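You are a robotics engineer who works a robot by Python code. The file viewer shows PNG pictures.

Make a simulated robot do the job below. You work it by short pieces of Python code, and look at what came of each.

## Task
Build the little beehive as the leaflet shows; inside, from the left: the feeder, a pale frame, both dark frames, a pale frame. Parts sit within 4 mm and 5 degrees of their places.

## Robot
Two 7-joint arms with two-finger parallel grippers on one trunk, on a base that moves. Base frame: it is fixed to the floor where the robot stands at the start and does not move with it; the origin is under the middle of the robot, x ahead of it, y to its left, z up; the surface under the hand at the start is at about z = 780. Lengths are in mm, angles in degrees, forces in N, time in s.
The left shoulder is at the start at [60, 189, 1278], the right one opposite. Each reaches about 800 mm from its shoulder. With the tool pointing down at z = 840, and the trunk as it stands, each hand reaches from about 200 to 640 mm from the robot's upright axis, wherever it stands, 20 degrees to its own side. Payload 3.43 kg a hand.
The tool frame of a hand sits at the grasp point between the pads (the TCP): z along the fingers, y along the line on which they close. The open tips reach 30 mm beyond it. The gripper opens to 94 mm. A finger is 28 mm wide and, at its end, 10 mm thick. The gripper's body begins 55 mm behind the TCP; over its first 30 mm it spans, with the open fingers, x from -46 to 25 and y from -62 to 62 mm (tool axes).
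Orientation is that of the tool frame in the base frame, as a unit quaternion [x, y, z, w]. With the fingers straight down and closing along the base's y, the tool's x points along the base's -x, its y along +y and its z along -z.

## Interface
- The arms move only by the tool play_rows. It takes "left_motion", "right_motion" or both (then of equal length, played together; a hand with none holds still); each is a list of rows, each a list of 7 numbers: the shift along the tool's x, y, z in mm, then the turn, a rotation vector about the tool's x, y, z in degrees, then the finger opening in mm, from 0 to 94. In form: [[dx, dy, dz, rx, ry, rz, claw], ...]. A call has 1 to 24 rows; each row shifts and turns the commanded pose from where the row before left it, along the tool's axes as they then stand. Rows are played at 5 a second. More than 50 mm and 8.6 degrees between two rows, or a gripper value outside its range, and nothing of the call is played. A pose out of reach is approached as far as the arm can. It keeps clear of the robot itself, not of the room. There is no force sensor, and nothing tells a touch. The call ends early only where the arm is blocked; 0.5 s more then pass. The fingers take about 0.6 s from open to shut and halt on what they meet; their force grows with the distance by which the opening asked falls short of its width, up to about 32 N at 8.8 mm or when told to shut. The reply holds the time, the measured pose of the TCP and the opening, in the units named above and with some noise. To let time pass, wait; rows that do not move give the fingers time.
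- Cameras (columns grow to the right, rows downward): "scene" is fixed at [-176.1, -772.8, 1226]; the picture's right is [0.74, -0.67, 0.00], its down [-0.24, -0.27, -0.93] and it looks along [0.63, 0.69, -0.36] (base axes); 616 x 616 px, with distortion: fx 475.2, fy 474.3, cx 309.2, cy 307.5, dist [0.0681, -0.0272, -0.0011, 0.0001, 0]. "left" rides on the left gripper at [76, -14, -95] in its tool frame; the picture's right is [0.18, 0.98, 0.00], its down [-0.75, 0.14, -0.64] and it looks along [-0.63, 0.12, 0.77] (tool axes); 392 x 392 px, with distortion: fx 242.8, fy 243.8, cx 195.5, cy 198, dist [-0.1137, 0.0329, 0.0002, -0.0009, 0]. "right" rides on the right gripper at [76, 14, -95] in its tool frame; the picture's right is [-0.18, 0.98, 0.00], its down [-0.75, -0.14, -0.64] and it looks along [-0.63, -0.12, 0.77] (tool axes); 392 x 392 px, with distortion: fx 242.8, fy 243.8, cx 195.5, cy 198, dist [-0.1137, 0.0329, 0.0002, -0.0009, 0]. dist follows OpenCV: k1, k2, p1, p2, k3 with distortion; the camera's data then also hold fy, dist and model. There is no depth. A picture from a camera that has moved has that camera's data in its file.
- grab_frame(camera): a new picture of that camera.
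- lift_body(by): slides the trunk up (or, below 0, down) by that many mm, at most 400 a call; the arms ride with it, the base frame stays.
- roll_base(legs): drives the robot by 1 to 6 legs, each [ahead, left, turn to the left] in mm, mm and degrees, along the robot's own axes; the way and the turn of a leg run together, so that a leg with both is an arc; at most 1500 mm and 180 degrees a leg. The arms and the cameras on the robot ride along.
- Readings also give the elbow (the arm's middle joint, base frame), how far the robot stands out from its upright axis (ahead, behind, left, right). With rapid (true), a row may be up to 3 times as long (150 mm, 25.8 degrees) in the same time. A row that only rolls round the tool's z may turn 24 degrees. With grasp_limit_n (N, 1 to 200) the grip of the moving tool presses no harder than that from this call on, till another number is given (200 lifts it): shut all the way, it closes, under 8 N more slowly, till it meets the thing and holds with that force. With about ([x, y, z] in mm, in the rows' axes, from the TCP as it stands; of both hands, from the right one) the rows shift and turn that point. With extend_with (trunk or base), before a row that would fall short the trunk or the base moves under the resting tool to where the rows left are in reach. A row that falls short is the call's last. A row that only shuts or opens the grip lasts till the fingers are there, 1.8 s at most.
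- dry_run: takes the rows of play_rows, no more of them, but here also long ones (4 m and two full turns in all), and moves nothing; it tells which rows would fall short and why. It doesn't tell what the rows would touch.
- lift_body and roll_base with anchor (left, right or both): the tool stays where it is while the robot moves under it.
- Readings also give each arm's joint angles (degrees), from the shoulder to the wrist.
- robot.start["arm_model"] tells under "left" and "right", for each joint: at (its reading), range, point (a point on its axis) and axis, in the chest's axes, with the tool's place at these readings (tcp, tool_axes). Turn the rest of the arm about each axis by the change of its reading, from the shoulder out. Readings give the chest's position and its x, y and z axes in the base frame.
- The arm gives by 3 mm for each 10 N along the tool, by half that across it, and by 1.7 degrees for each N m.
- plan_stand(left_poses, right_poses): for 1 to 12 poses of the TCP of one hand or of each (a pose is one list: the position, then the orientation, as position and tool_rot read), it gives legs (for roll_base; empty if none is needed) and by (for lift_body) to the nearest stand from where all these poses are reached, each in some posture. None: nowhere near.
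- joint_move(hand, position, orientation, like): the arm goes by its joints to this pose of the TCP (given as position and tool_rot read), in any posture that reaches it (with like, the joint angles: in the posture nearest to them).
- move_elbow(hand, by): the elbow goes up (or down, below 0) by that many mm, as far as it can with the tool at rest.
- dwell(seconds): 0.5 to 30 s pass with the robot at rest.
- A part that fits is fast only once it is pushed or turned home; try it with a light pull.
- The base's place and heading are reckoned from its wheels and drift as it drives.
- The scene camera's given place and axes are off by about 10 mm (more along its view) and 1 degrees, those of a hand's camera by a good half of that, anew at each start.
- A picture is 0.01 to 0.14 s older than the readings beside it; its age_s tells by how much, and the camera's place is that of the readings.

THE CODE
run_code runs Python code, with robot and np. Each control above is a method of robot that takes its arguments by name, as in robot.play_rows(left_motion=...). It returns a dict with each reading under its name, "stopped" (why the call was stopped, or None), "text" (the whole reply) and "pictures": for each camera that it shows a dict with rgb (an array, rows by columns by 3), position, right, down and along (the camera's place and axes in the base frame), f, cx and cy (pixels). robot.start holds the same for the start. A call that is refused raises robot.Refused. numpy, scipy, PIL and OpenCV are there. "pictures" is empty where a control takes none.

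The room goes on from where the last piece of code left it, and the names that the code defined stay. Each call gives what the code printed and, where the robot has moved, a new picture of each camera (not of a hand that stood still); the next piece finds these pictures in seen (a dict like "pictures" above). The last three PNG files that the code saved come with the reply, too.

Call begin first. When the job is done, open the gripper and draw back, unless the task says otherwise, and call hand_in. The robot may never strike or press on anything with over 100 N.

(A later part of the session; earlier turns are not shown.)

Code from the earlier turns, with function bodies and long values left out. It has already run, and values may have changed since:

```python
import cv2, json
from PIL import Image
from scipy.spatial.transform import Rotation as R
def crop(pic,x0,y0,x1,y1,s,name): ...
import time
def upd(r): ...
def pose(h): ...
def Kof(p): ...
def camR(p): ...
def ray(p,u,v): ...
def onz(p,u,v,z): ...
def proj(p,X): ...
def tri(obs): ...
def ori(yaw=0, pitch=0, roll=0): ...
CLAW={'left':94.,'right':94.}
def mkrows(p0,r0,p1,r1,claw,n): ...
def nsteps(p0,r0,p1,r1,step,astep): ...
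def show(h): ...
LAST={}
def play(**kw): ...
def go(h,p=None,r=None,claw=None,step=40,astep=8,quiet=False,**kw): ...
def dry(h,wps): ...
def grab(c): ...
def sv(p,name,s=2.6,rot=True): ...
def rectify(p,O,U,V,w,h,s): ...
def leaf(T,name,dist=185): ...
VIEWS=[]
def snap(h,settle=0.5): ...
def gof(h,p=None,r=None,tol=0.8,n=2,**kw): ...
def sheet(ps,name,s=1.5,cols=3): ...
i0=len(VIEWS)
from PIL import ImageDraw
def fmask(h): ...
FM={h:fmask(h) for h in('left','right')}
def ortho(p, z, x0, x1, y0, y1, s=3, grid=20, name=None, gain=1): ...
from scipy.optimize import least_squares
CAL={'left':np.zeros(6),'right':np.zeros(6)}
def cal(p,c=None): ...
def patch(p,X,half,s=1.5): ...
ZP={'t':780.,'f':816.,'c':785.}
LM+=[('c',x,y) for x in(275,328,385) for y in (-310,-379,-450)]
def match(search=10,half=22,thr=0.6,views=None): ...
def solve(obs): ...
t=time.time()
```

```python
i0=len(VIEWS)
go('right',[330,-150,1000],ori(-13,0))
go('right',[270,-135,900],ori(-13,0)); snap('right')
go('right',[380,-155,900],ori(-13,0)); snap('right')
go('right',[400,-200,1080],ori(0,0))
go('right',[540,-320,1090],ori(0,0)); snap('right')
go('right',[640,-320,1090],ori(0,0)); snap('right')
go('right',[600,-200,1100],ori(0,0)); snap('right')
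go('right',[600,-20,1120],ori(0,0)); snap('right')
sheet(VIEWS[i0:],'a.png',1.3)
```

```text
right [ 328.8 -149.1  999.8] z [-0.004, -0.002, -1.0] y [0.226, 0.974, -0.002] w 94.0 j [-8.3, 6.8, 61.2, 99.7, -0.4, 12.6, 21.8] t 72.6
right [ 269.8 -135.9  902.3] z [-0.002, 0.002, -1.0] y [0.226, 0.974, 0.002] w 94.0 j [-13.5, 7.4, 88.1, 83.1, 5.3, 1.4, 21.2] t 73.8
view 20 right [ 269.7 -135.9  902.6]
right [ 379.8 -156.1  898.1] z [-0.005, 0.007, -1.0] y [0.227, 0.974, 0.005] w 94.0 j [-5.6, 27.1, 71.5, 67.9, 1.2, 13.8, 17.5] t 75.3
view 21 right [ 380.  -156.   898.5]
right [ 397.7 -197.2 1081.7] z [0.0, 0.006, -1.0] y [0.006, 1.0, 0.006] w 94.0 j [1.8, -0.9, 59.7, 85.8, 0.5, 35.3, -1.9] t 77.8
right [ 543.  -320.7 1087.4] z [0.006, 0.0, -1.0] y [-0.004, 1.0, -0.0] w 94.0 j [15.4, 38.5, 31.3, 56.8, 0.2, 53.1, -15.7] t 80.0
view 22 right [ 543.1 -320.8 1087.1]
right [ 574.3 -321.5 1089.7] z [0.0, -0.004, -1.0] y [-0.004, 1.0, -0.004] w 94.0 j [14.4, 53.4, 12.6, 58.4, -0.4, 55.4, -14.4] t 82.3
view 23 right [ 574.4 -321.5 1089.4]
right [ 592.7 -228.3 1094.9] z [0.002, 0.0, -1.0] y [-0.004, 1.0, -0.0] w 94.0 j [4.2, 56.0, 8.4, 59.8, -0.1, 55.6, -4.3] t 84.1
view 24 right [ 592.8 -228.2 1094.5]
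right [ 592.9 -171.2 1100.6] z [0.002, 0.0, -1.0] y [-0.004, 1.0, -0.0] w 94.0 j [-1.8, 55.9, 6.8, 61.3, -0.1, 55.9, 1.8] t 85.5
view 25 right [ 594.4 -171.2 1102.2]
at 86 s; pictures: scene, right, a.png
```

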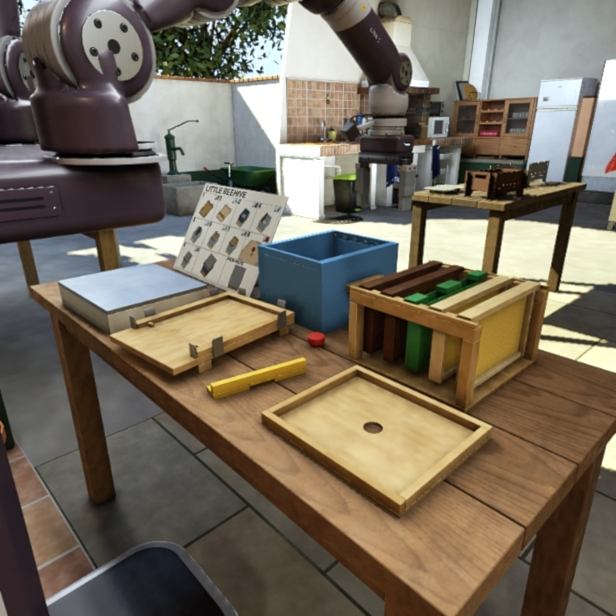

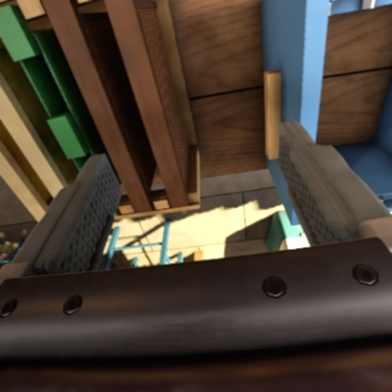

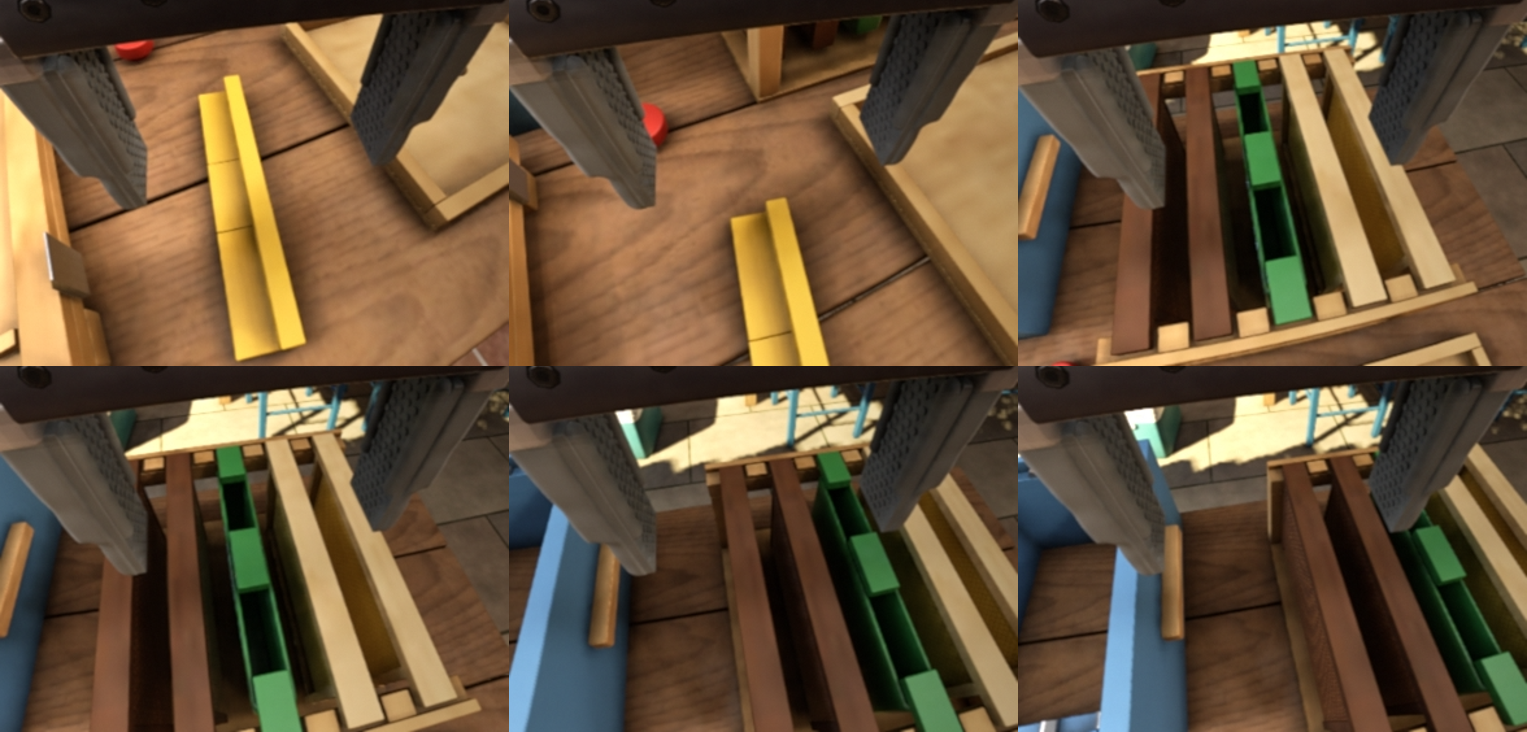

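```python
print(LAST['r']['text'])
V=lambda i: cal(VIEWS[i])
def multi(items,name,cols=None):
    ims=[np.array(i) for i in items]; cols=cols or len(ims)
    while len(ims)%cols: ims.append(ims[0]*0)
    Image.fromarray(np.vstack([np.hstack(ims[i:i+cols]) for i in range(0,len(ims),cols)])).save(name)
multi([ortho(V(i),812,180,410,-185,-90,4,10) for i in (20,14,5,13)],'a.png')
multi([ortho(V(i),829,190,290,-60,220,5,10) for i in (2,16,8)],'b.png',1)
```

```text
time_s: 85.5
left_position: [303.1, 403.1, 1116.8]
left_tool_rot: [0.001, 1.0, 0.001, 0.0]
left_grip_width: 94.1
left_joint angles: [41.8, 2.9, 46.3, 99.3, 0.0, 31.3, -41.9]
left_elbow: [170.9, 290.5, 1533.0]
right_position: [592.9, -171.2, 1100.6]
right_tool_rot: [-0.002, 1.0, 0.0, 0.001]
right_grip_width: 94.0
right_joint angles: [-1.8, 55.9, 6.8, 61.3, -0.1, 55.9, 1.8]
right_elbow: [347.6, -178.4, 1430.3]
right hand out of reach, approached as far as the arm can: row 2 (row 2: joint 6 at its end (1 is at the shoulder); short by 12.0 mm and 0.0 degrees)
right joints allow a turn about the tool's z of: [170.0, -170.0]
trunk travel left (down, up): [-871.0, 119.0]
robot x, y, heading: [-4.2, 1.4, -0.0]
stands out: [640.0, 230.0, 465.0, 256.0]
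chest position: [1.7, 0.2, 1298.6]
chest axes: [[1.0, -0.0001, -0.0018], [0.0, 1.0, -0.0001], [0.0018, 0.0001, 1.0]]
at 86 s; pictures: a.png, b.png
```

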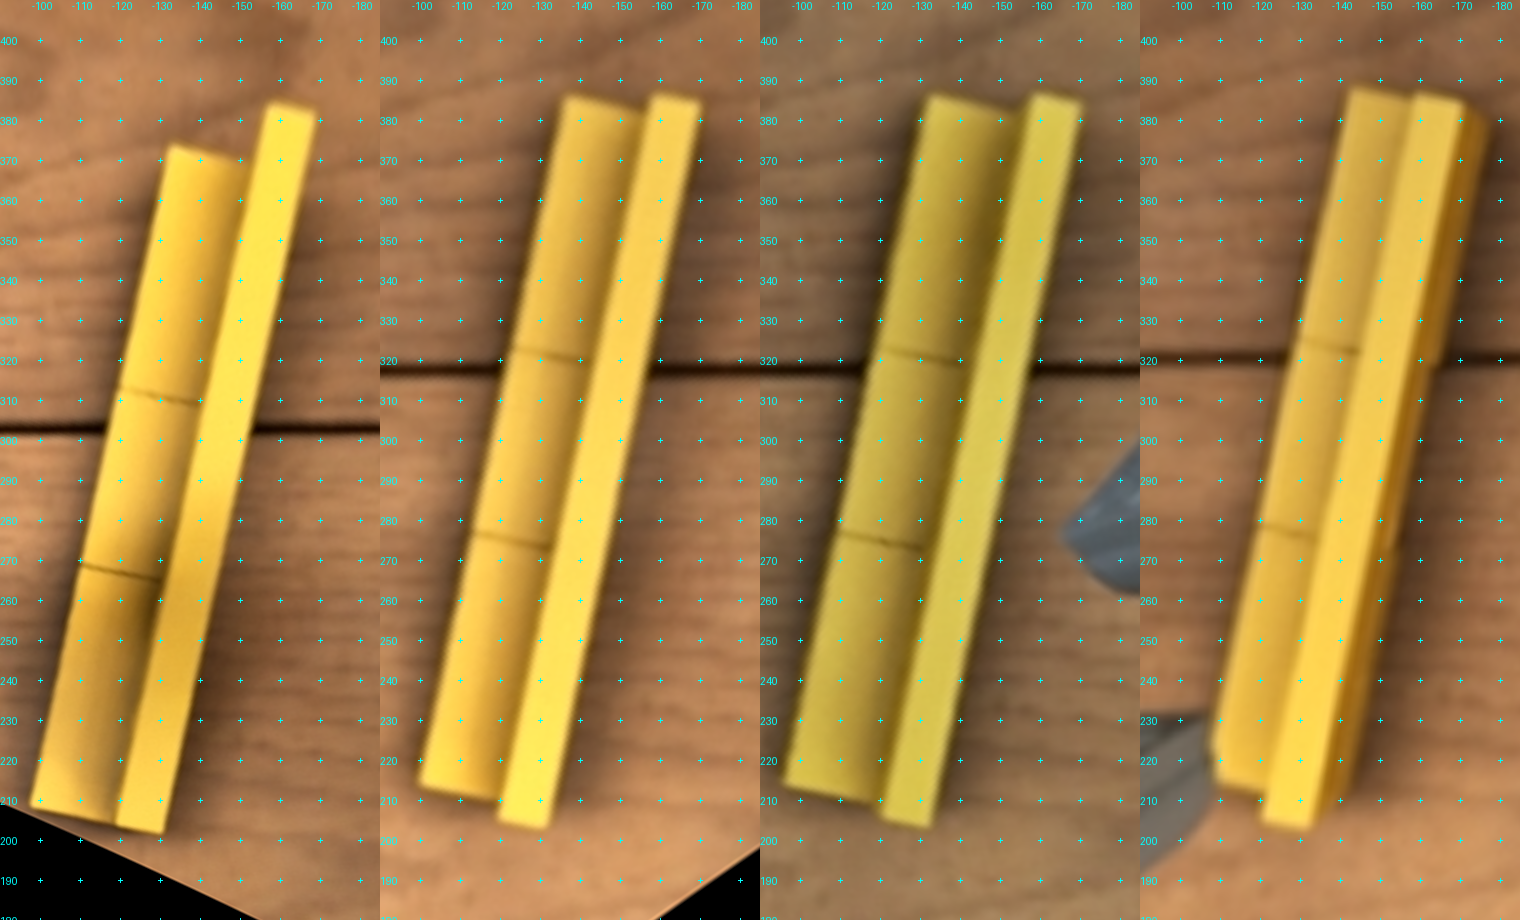

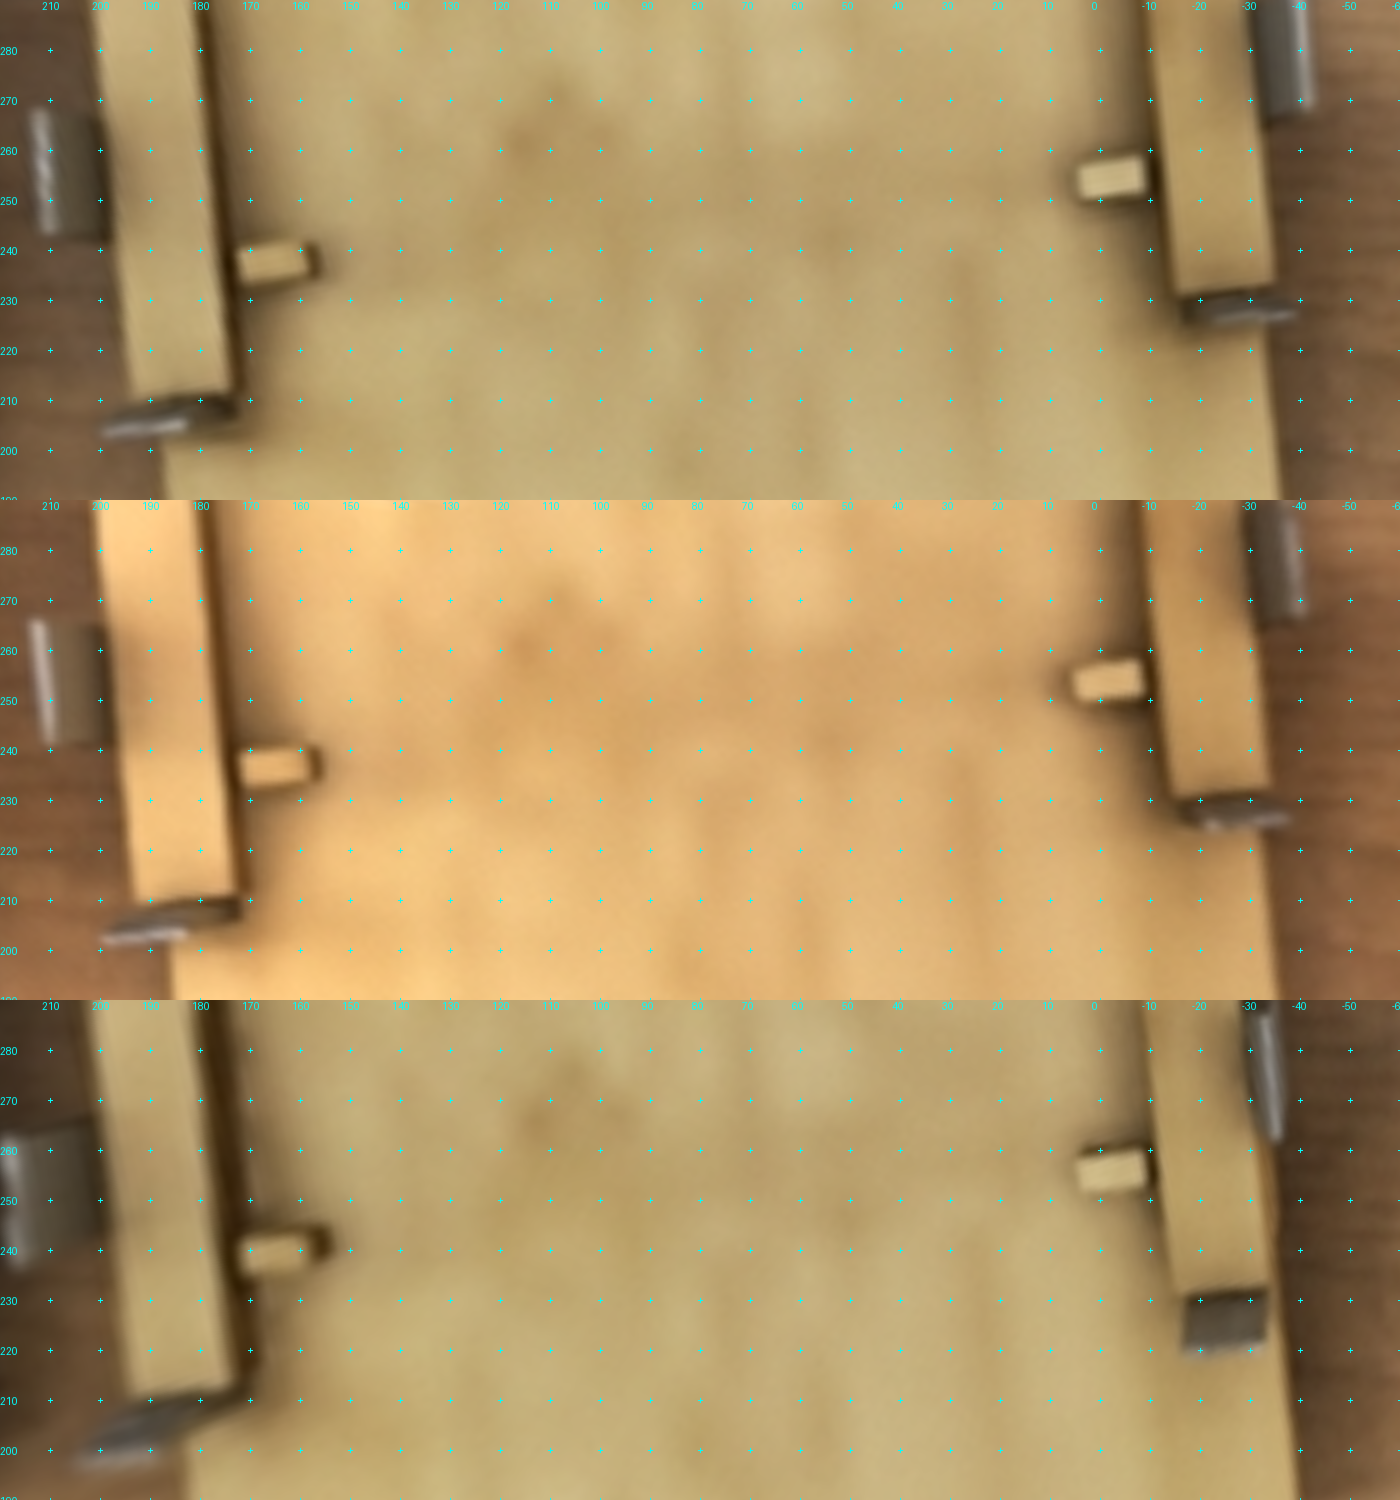

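```python
def rot2(a): a=np.radians(a); return np.array([[np.cos(a),-np.sin(a)],[np.sin(a),np.cos(a)]])
def rectsegs(q,sides='fblr',m=0.1):
    cx,cy,yaw,L,W,z=q; M=rot2(yaw); c=np.array([cx,cy]); P3=lambda a,b: np.r_[c+M@[a*L/2,b*W/2],z]; k=1-m
    d={'f':(P3(-1,-k),P3(-1,k)),'b':(P3(1,-k),P3(1,k)),'l':(P3(-k,1),P3(k,1)),'r':(P3(-k,-1),P3(k,-1))}
    return [d[s] for s in sides]
def edgefit(segfun,q0,views,free=None,rng=(3,2,1.5),n=14,thr=3,prior=None,verbose=True,skip=None):
    q=np.array(q0,float); free=list(range(len(q))) if free is None else free
    for rg in rng:
        ob=[]
        for vi,p in enumerate(views):
            img=p['rgb'].astype(np.float32)
            for si,(A,B) in enumerate(segfun(q)):
                if skip and skip(vi,si): continue
                for t in np.linspace(0,1,n):
                    X=A+(B-A)*t; c=(X-p['position'])@camR(p)
                    if c[2]<30 or np.abs(c[:2]/c[2]).max()>1.0: continue
                    u,u2=proj(p,[X,X+(B-A)*1e-3]); tg=(u2-u)/np.linalg.norm(u2-u); nn=np.array([-tg[1],tg[0]])
                    if not(4<u[0]<img.shape[1]-5 and 4<u[1]<img.shape[0]-5): continue
                    mk=p.get('mask',FM.get(p.get('hand')))
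                    if mk is not None and not mk[int(u[1]),int(u[0])]: continue
                    ss=np.arange(-rg-1,rg+1.01,0.25); pts=(u+ss[:,None,None]*nn+np.arange(-2,3)[None,:,None]*tg).astype(np.float32)
                    pr=cv2.remap(img,pts[...,0],pts[...,1],cv2.INTER_CUBIC).mean(1)
                    g=np.linalg.norm(pr[4:]-pr[:-4],axis=1); s2=ss[2:-2]; i=g.argmax()
                    if i in(0,len(g)-1) or g[i]<thr: continue
                    d=s2[i]+0.25*0.5*(g[i-1]-g[i+1])/(g[i-1]-2*g[i]+g[i+1]-1e-9)
                    ob.append((vi,si,t,u+d*nn,nn))
        def f(x):
            qq=q.copy(); qq[free]=x; sg=segfun(qq); r=np.zeros(len(ob))
            for vi,p in enumerate(views):
                I=[i for i,o in enumerate(ob) if o[0]==vi]
                if not I: continue
                U=proj(p,[sg[ob[i][1]][0]+(sg[ob[i][1]][1]-sg[ob[i][1]][0])*ob[i][2] for i in I])
                r[I]=[(U[k]-ob[i][3])@ob[i][4] for k,i in enumerate(I)]
            return np.r_[r,(x-np.array(q0)[free])*0.02]
        s=least_squares(f,q[free],loss='cauchy',f_scale=0.5); q[free]=s.x
    if verbose: print(np.round(q,2).tolist(),'n',len(ob),'med px',np.median(np.abs(s.fun[:len(ob)])).round(2))
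    return q
def overlay(p,segs,s=3,rot=True,box=None):
    im=Image.fromarray(p['rgb'].astype(np.uint8)); im=im.resize((int(im.width*s),int(im.height*s)),Image.BICUBIC); d=ImageDraw.Draw(im)
    for A,B in segs:
        X=np.linspace(A,B,20); c=(X-p['position'])@camR(p); ok=(c[:,2]>20)&(np.abs(c[:,:2]/c[:,2:]).max(1)<1.2)
        if ok.sum()>1: d.line([tuple(x) for x in (proj(p,X[ok])+.5)*s],fill=(255,0,255))
    if box: im=im.crop([int(b*s) for b in box])
    return im.rotate(180) if rot else im
print('floor outer'); FO=edgefit(lambda q:rectsegs(q,'blr'),[355,92,5.5,270,230,829.5],[V(i) for i in (1,2,3,4,6,7,8,9,10,15,16)],free=[0,1,2,4,5])
print('floor inner'); FI=edgefit(lambda q:rectsegs(q,'blr'),[355,92,5.5,230,190,829.5],[V(i) for i in (1,2,3,4,6,7,8,9,10,15,16)],free=[0,1,2,4,5])
print('lip'); RD=edgefit(lambda q:rectsegs(q,m=.3),[294.3,-144.5,-11.9,185,12,811],[V(i) for i in (20,21,14,5,13,17,18,6,4)])
print('crown'); CR=edgefit(rectsegs,[330,-378,0.5,230,270,803],[V(i) for i in (11,12,19,18)],rng=(4,2,1.5))
multi([overlay(V(2),rectsegs(FO)+rectsegs(FI),2),overlay(V(11),rectsegs(CR)+rectsegs(RD),2)],'a.png')
```

```text
floor outer
[354.98, 93.98, 5.88, 270.0, 229.51, 828.89] n 339 med px 0.36
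floor inner
[354.72, 93.89, 5.89, 230.0, 190.2, 828.44] n 374 med px 0.4
lip
[294.69, -144.93, -12.12, 186.64, 12.44, 810.16] n 412 med px 0.22
crown
[334.31, -378.75, 0.37, 229.31, 270.01, 802.86] n 174 med px 0.18
at 86 s; pictures: a.png
```

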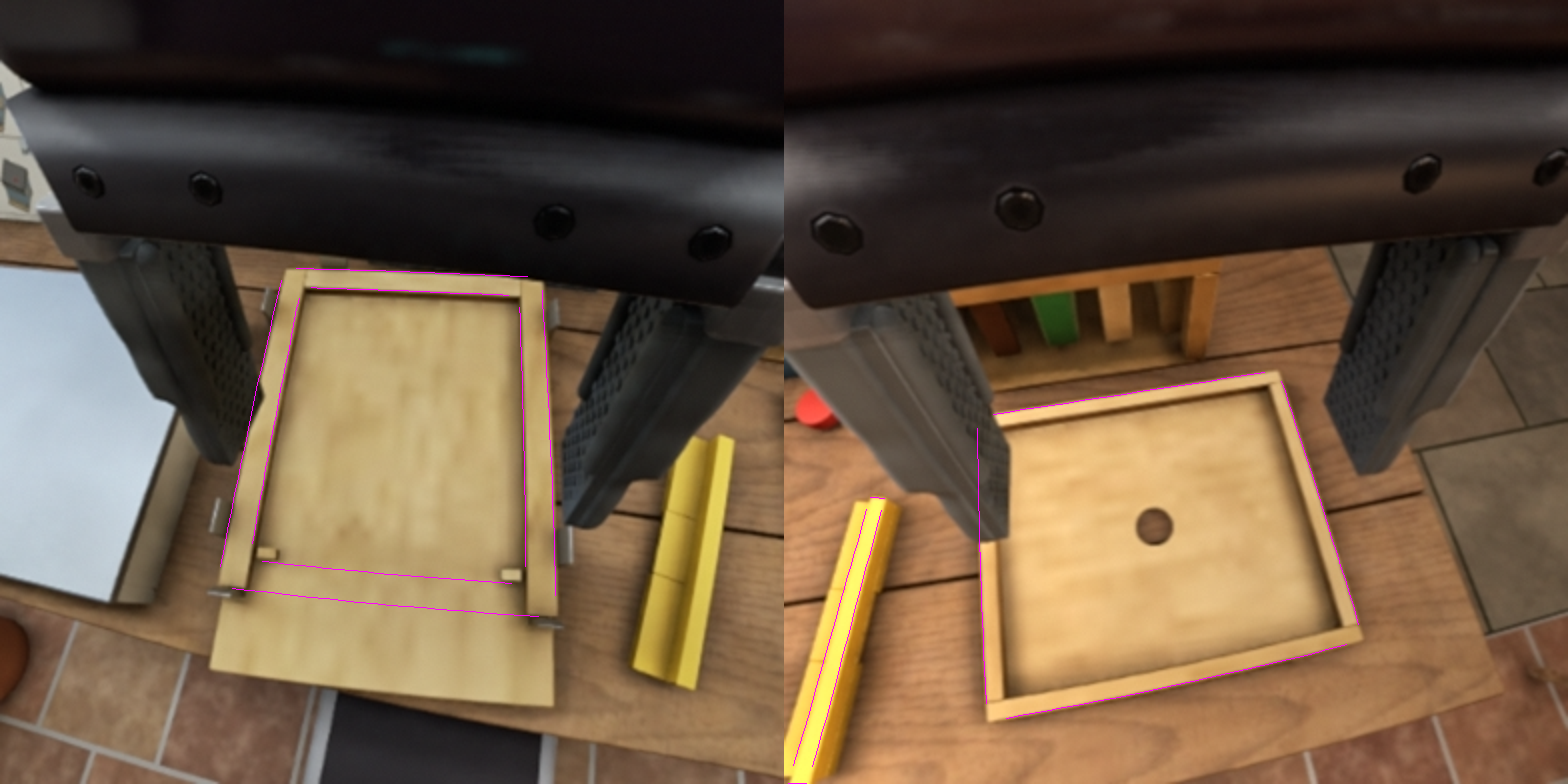

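```python
def loc(F,x,y,z): return np.r_[np.array(F[:2])+rot2(F[2])@[x,y],z]
print('foot back edge'); edgefit(lambda q:[(loc(RD,-85,q[0],q[1]),loc(RD,85,q[0],q[1]))],[27,794],[V(i) for i in (20,21,14,13,17,12,11)])
FL=np.array([354.9,93.9,5.88])
print('stops front'); edgefit(lambda q:[(loc(FL,q[0],s*80,q[1]),loc(FL,q[0],s*89,q[1])) for s in(1,-1)],[-113,826],[V(i) for i in (1,2,3,4,5,6,7,8,9,15,16)],n=4,rng=(2,1.5))
print('rail ends'); edgefit(lambda q:[(loc(FL,q[0],s*99,828.7),loc(FL,q[0],s*111,828.7)) for s in(1,-1)],[-135],[V(i) for i in (1,2,3,4,5,6,7,8,9,15,16)],n=4,rng=(2,1.5))
g=np.array([RD[0],RD[1],828]); tgt=loc(FL,-141.5,0,863)
print(tgt)
dry('right',[([400,-200,1080],ori()),(g+[0,0,80],ori(RD[2])),(g,ori(RD[2])),(g+[0,0,100],ori(RD[2])),(tgt+[0,0,65],ori(FL[2]-90)),(tgt,ori(FL[2]-90))])
```

```text
foot back edge
[29.58, 791.24] n 78 med px 0.24
stops front
[-112.65, 824.98] n 67 med px 0.33
rail ends
[-133.99] n 56 med px 0.36
[214.1  79.4 863. ]
every row is in reach
at 86 s; pictures: scene
```

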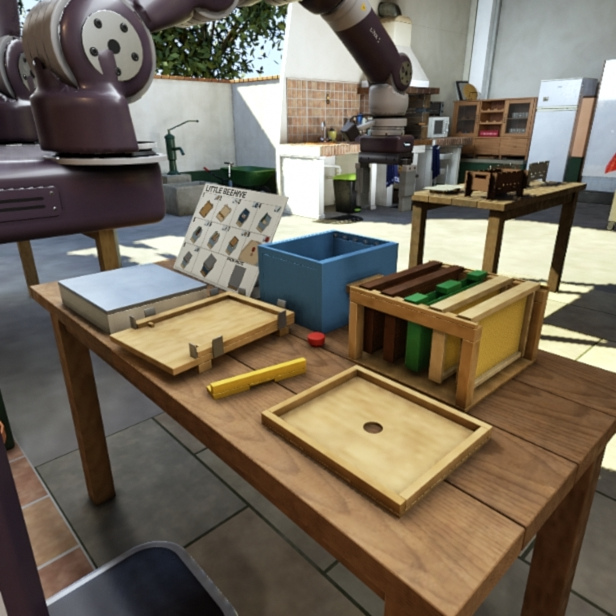

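```python
KNOWN=('time_s','left_','right_','trunk travel','robot x','stands out','chest ','left joints allow','right joints allow')
def play(**kw):
    r=upd(robot.play_rows(**kw)); LAST['r']=r
    ex=[l for l in r['text'].split('\n') if l and not l.startswith(KNOWN)]
    if ex: print('!!',ex)
    if r['stopped']: print('STOPPED',r['stopped'])
    elif any('out of reach' in l for l in ex): r['stopped']='short'
    return r
def grip(h,w,**kw):
    CLAW[h]=w; r=play(**{h+'_motion':[[0,0,0,0,0,0,w],[0,0,0,0,0,0,w]]},**kw); show(h); return r
go('right',[400,-200,1080],ori())
g=np.array([RD[0],RD[1],826.5])
gof('right',g+[0,0,70],ori(RD[2]),claw=40)
gof('right',g+[0,0,22],ori(RD[2]),step=15)
p=snap('right'); overlay(cal(p),rectsegs(RD,m=0)).save('a.png')
```

```text
right [ 399.6 -199.  1079.6] z [0.002, 0.0, -1.0] y [-0.004, 1.0, -0.0] w 94.0 j [1.9, 21.8, 27.9, 107.9, -0.1, 22.2, -2.0] t 87.6
right [ 295.9 -143.1  895.4] z [0.003, -0.01, -1.0] y [0.209, 0.978, -0.01] w 40.5 j [-11.0, 44.1, 46.1, 103.7, 1.7, -14.0, 21.5] t 91.4
right [ 294.1 -144.2  848.8] z [-0.0, -0.004, -1.0] y [0.211, 0.978, -0.004] w 40.5 j [-10.7, 52.3, 46.9, 96.4, 1.0, -15.5, 21.9] t 93.8
view 26 right [ 294.2 -144.2  848.8]
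at 94 s; pictures: scene, right, a.png
```

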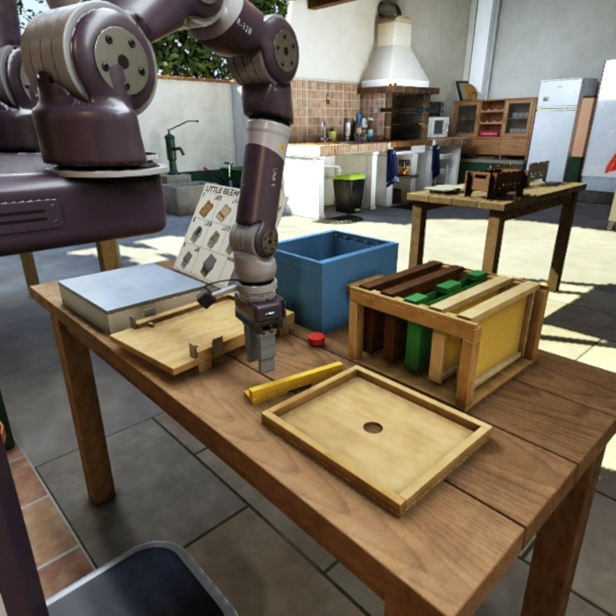

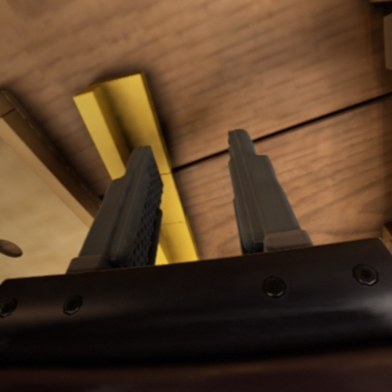

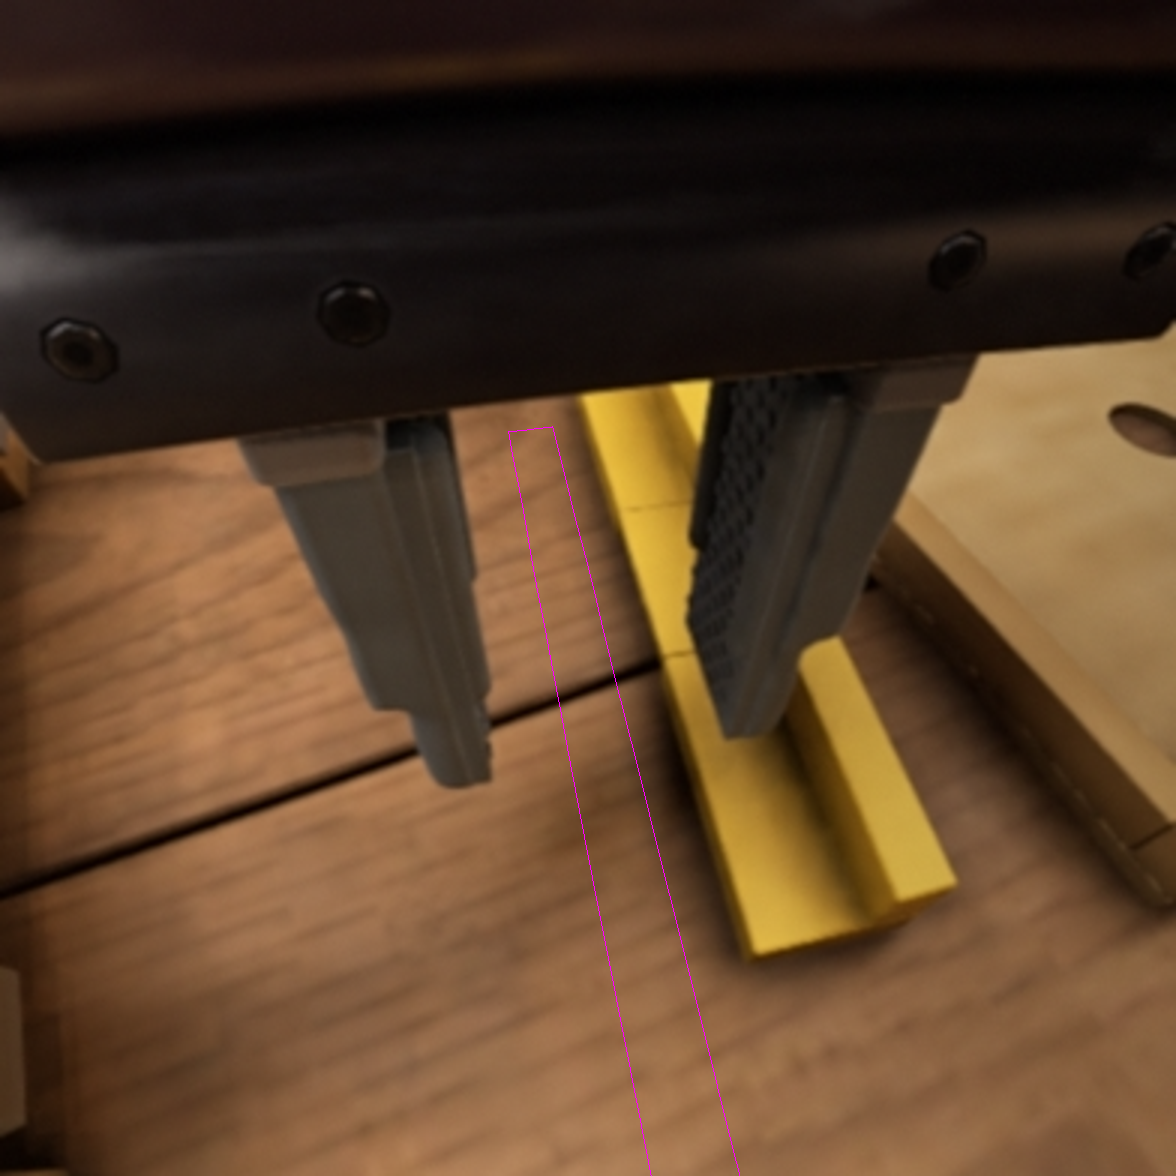

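```python
print(LAST['r']['text'])
LOG=[]
def play(**kw):
    pre={h:pose(h) for h in('left','right')}
    r=upd(robot.play_rows(**kw)); LAST['r']=r
    for h in('left','right'):
        if h+'_motion' in kw:
            p,o=pre[h]
            for row in kw[h+'_motion']: p=p+o.apply(row[:3]); o=o*R.from_rotvec(np.radians(row[3:6]))
            q,oo=pose(h); LOG.append((h,p,q,r['time_s']))
            print('  .',h,len(kw[h+'_motion']),'rows ->',q,'err',q-p,'ang',np.degrees((oo*o.inv()).as_rotvec()),'t',r['time_s'],'chest',r['chest position'][2],'j56',r[h+'_joint angles'][4:6])
    ex=[l for l in r['text'].split('\n') if l and not l.startswith(KNOWN)]
    if ex: print('!!',ex)
    if r['stopped']: print('STOPPED',r['stopped'])
    elif any('out of reach' in l for l in ex): r['stopped']='short'
    return r
go('right',pose('right')[0]+[0,0,50],step=20)
p=snap('right'); overlay(cal(p),rectsegs(RD,m=0)+rectsegs(CR,m=0)).save('a.png')
ortho(cal(p),810,200,460,-290,-60,4,10,'b.png')
```

```text
time_s: 93.8
left_position: [302.2, 404.6, 1115.3]
left_tool_rot: [0.001, 1.0, 0.0, 0.0]
left_grip_width: 94.1
left_joint angles: [41.7, 1.4, 45.6, 99.4, 0.0, 33.5, -41.8]
left_elbow: [165.2, 283.3, 1529.0]
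right_position: [294.1, -144.2, 848.8]
right_tool_rot: [0.106, 0.994, -0.002, 0.0]
right_grip_width: 40.5
right_joint angles: [-10.7, 52.3, 46.9, 96.4, 1.0, -15.5, 21.9]
right_elbow: [333.7, -135.8, 1327.1]
right joints allow a turn about the tool's z of: [150.0, -190.0]
trunk travel left (down, up): [-857.0, 133.0]
robot x, y, heading: [-4.2, 1.4, -0.0]
stands out: [398.0, 230.0, 466.0, 264.0]
chest position: [1.0, 0.6, 1286.5]
chest axes: [[1.0, 0.0, -0.0012], [0.0, 1.0, -0.0008], [0.0012, 0.0008, 1.0]]
  . right 3 rows -> [ 294.4 -143.7  899.9] err [0.2 0.5 1.1] ang [-0.  -0.1  0. ] t 95.4 chest 1280.9 j56 [1.3, -12.8]
right [ 294.4 -143.7  899.9] z [0.002, -0.004, -1.0] y [0.211, 0.978, -0.004] w 40.5 j [-11.1, 40.7, 46.0, 106.0, 1.3, -12.8, 22.1] t 95.4
view 27 right [ 295.3 -144.7  898.3]
at 96 s; pictures: scene, right, a.png, b.png
```

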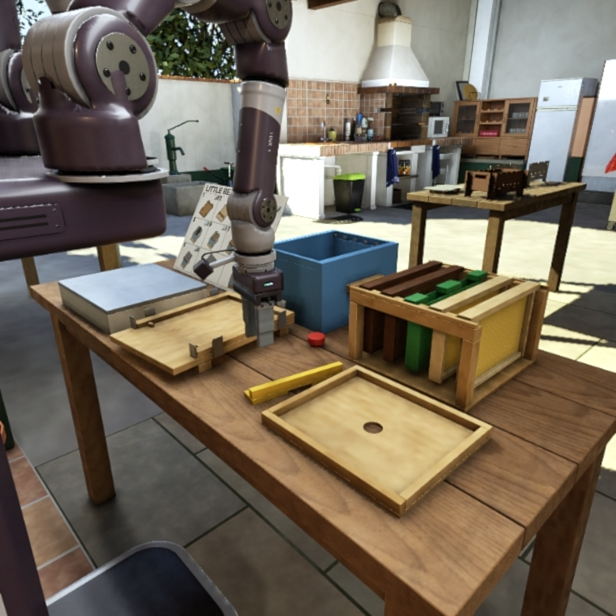

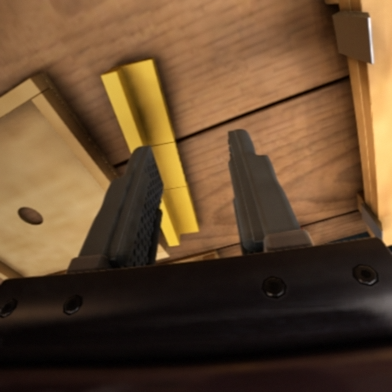

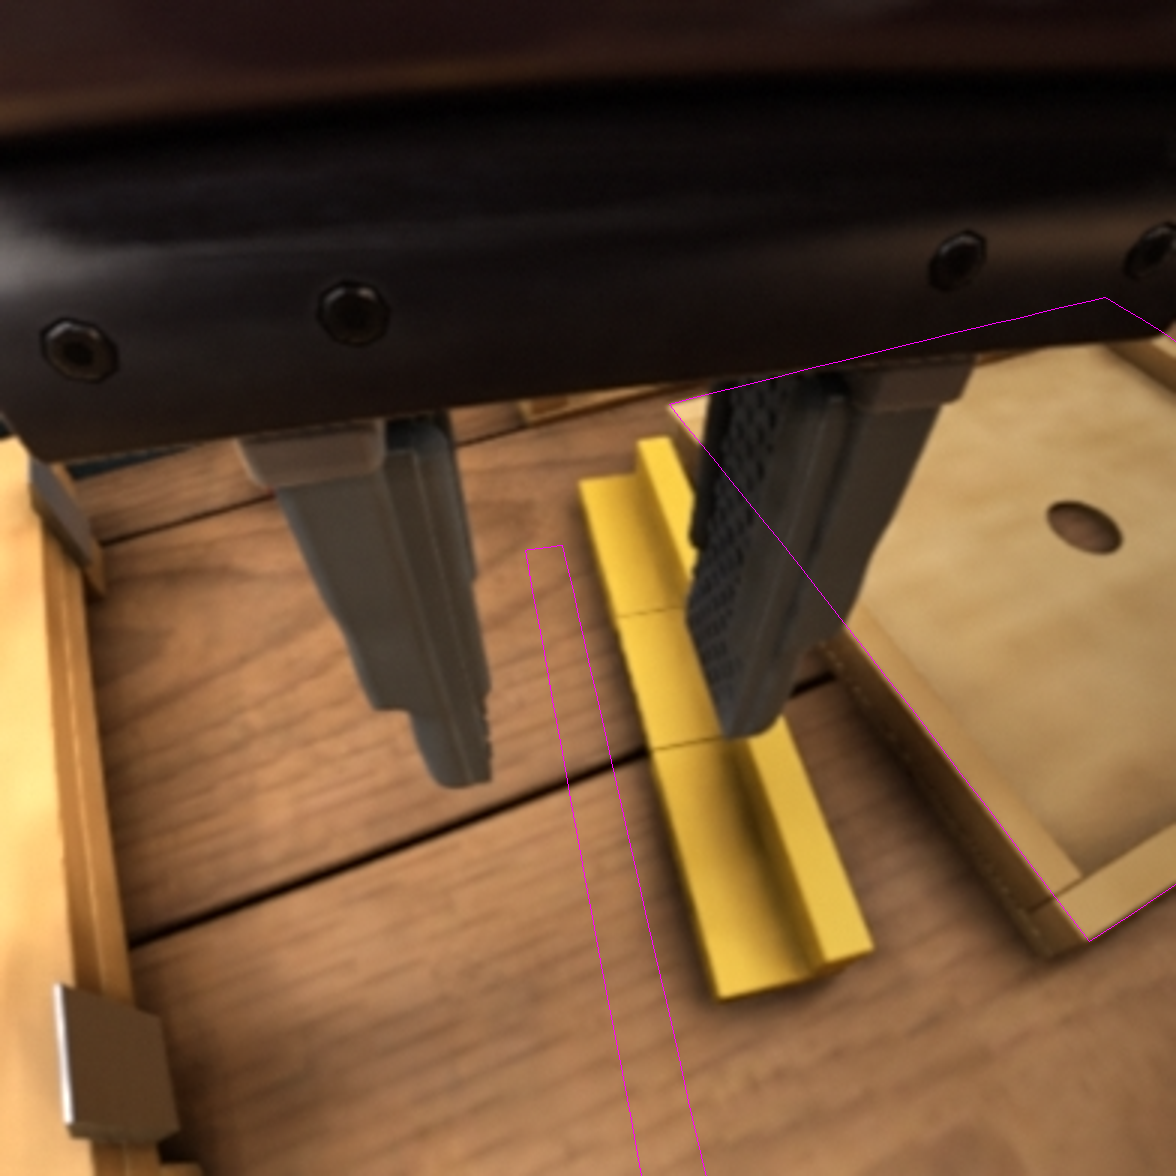

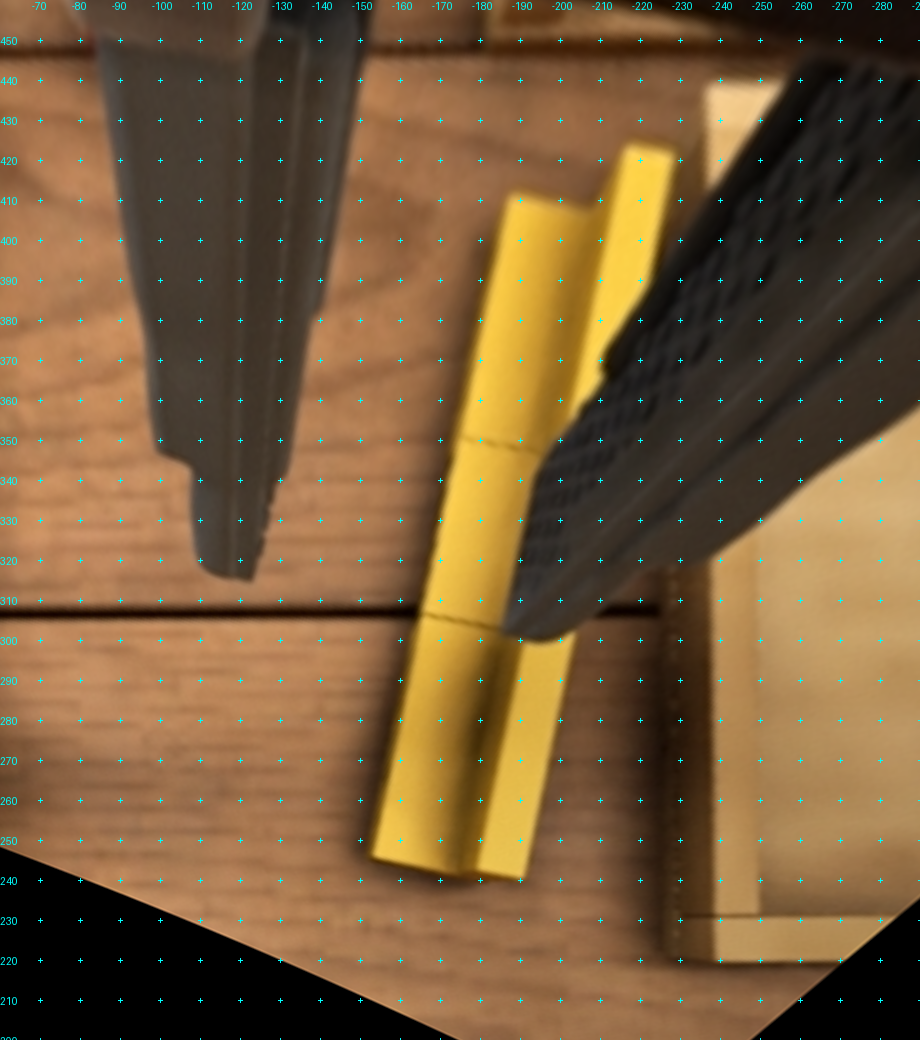

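```python
r=upd(robot.lift_body(by=100)); show('right'); show('left')
go('right',[400,-200,1180],ori(),claw=94)
gof('right',[294.7,-144.9,996.5],ori(RD[2]),claw=40)
p=snap('right'); ortho(cal(p),810,200,460,-290,-60,4,10,'b.png')
```

```text
right [ 295.2 -143.1  998. ] z [-0.0, -0.004, -1.0] y [0.211, 0.978, -0.004] w 40.5 j [-11.0, 40.3, 45.4, 106.9, 1.3, -12.7, 21.9] t 97.6
left [ 302.8  404.8 1215.5] z [0.0, 0.0, -1.0] y [0.002, 1.0, 0.0] w 94.1 j [41.7, 0.7, 44.4, 99.9, 0.0, 34.9, -41.8] t 97.6
  . right 6 rows -> [ 400.  -199.5 1181.7] err [-0.   0.5  1.7] ang [ 0.  -0.2  0.2] t 99.2 chest 1375.6 j56 [0.0, 25.6]
right [ 400.  -199.5 1181.7] z [0.004, 0.0, -1.0] y [-0.004, 1.0, -0.0] w 93.9 j [1.9, 19.9, 24.2, 110.0, 0.0, 25.6, -2.2] t 99.2
  . right 6 rows -> [ 297.5 -146.4  997.3] err [ 2.8 -1.5  0.8] ang [-0.1  0.2 -0.4] t 100.9 chest 1377.4 j56 [-0.2, -12.1]
  . right 1 rows -> [ 295.1 -145.2  996.1] err [ 0.4 -0.3 -0.4] ang [ 0.1 -0.5  0.2] t 101.4 chest 1377.4 j56 [0.0, -13.6]
  . right 1 rows -> [ 293.7 -145.   996.5] err [-1.  -0.1  0. ] ang [-0.1  0.4  0.4] t 101.9 chest 1377.4 j56 [-0.3, -12.7]
right [ 293.7 -145.   996.5] z [-0.006, -0.001, -1.0] y [0.203, 0.979, -0.003] w 40.3 j [-10.7, 40.1, 46.3, 106.5, -0.3, -12.7, 22.8] t 101.9
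view 28 right [ 293.  -144.8  995.3]
at 102 s; pictures: scene, right, left, b.png
```

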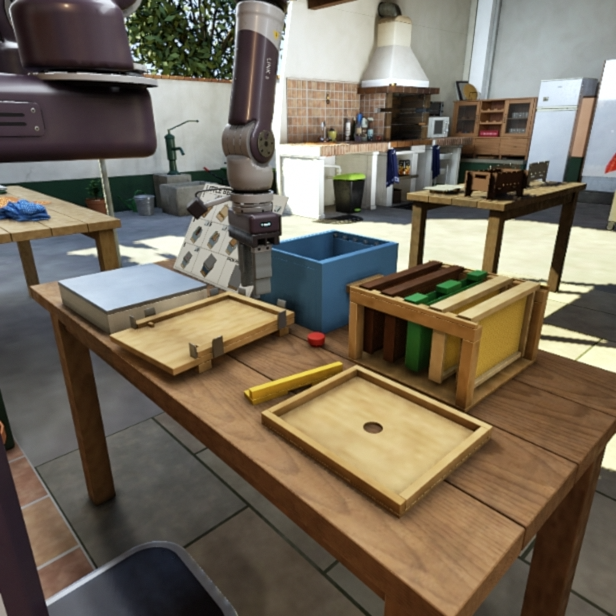

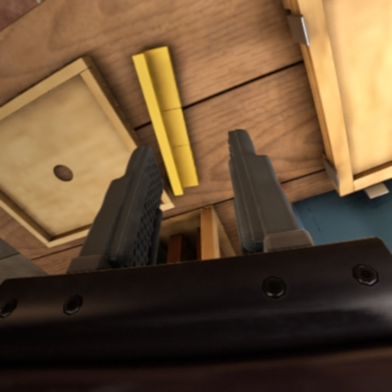

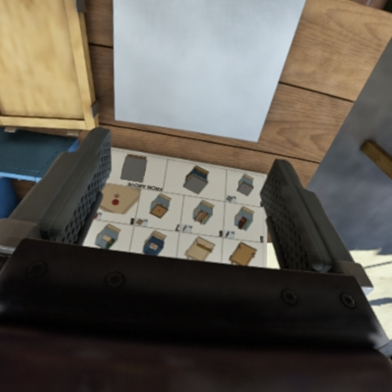

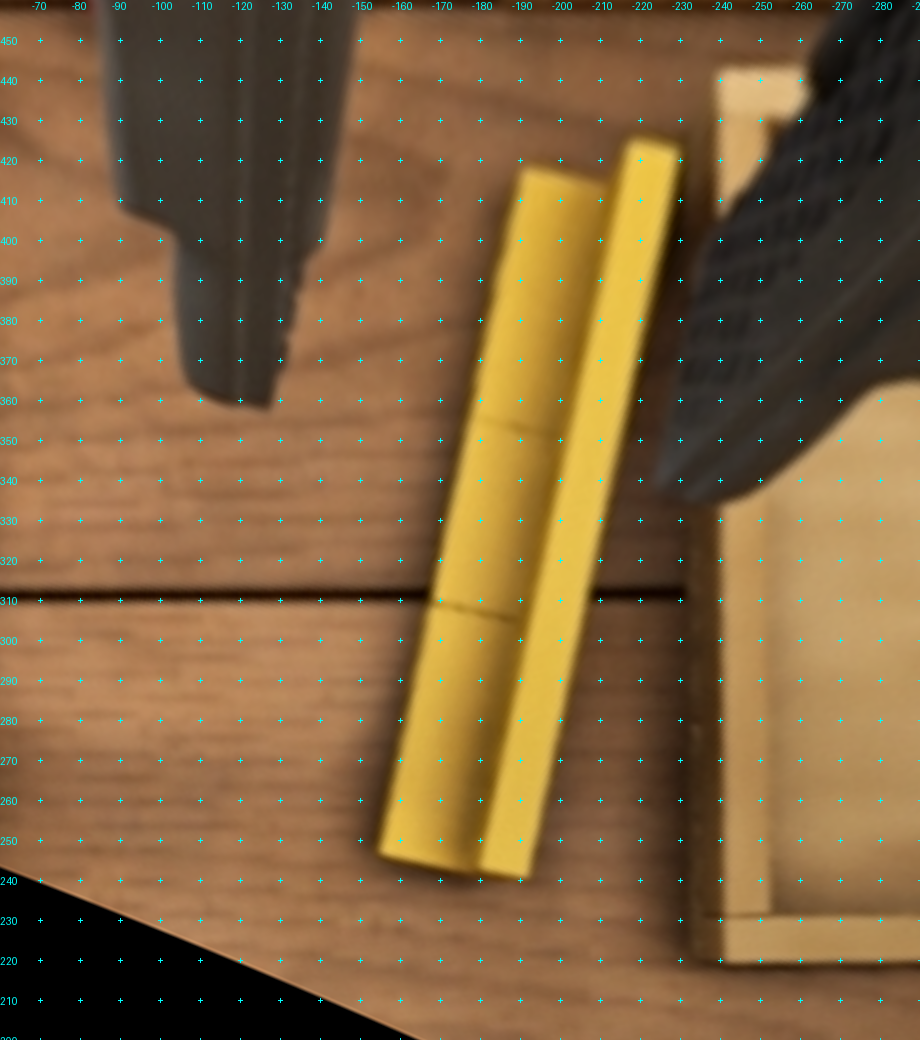

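```python
def settle(s=0.5): upd(robot.dwell(seconds=s))
def gof(h,p=None,r=None,tol=0.7,n=2,**kw):
    p0,r0=pose(h); p=p0 if p is None else np.array(p,float); r=r0 if r is None else r
    res=go(h,p,r,quiet=True,**kw)
    for i in range(n+1):
        if res['stopped']: break
        settle(); q,rr=pose(h)
        if i==n or (np.linalg.norm(q-p)<tol and np.degrees((rr.inv()*r).magnitude())<0.3): break
        if np.linalg.norm(q-p)>10: print('large error, no correction'); break
        res=go(h,p,r,quiet=True)
    show(h); return res
RD=edgefit(lambda q:rectsegs(q,m=.3),[332.7,-204.5,-11.6,186.6,12.4,810.2],[V(27),V(28)],free=[0,1,2])
g=np.array([RD[0],RD[1],826.5])
go('right',g+[0,0,80],ori(RD[2]),claw=34,step=25)
gof('right',g+[0,0,22],ori(RD[2]),step=15)
p=snap('right'); overlay(cal(p),rectsegs(RD,m=0)).save('a.png')
```

```text
[332.71, -204.48, -11.84, 186.6, 12.4, 810.2] n 105 med px 0.26
  . right 5 rows -> [ 331.5 -202.8  907.4] err [-1.2  1.7  0.9] ang [ 0.1 -0.2 -0.1] t 104.0 chest 1376.2 j56 [-0.5, -10.5]
right [ 331.5 -202.8  907.4] z [0.004, 0.002, -1.0] y [0.207, 0.978, 0.002] w 34.3 j [3.2, 59.7, 43.8, 86.9, -0.5, -10.5, 9.2] t 104.0
  . right 4 rows -> [ 331.5 -205.2  848.6] err [-1.2 -0.7  0.1] ang [-0.  -0.1 -0.1] t 105.2 chest 1376.2 j56 [-0.3, -9.8]
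  . right 1 rows -> [ 332.  -204.3  848.2] err [-0.7  0.2 -0.3] ang [0.3 0.3 0. ] t 106.3 chest 1376.2 j56 [-2.1, -8.9]
  . right 1 rows -> [ 334.6 -205.   846.3] err [ 1.9 -0.5 -2.2] ang [-0.  -0.  -0.1] t 107.5 chest 1376.2 j56 [0.0, -9.3]
right [ 334.7 -205.3  846.6] z [0.0, 0.0, -1.0] y [0.207, 0.978, 0.0] w 34.3 j [3.6, 73.1, 41.4, 74.8, 0.0, -9.3, 8.3] t 108.0
view 29 right [ 334.7 -205.3  846.6]
at 108 s; pictures: scene, right, a.png
```

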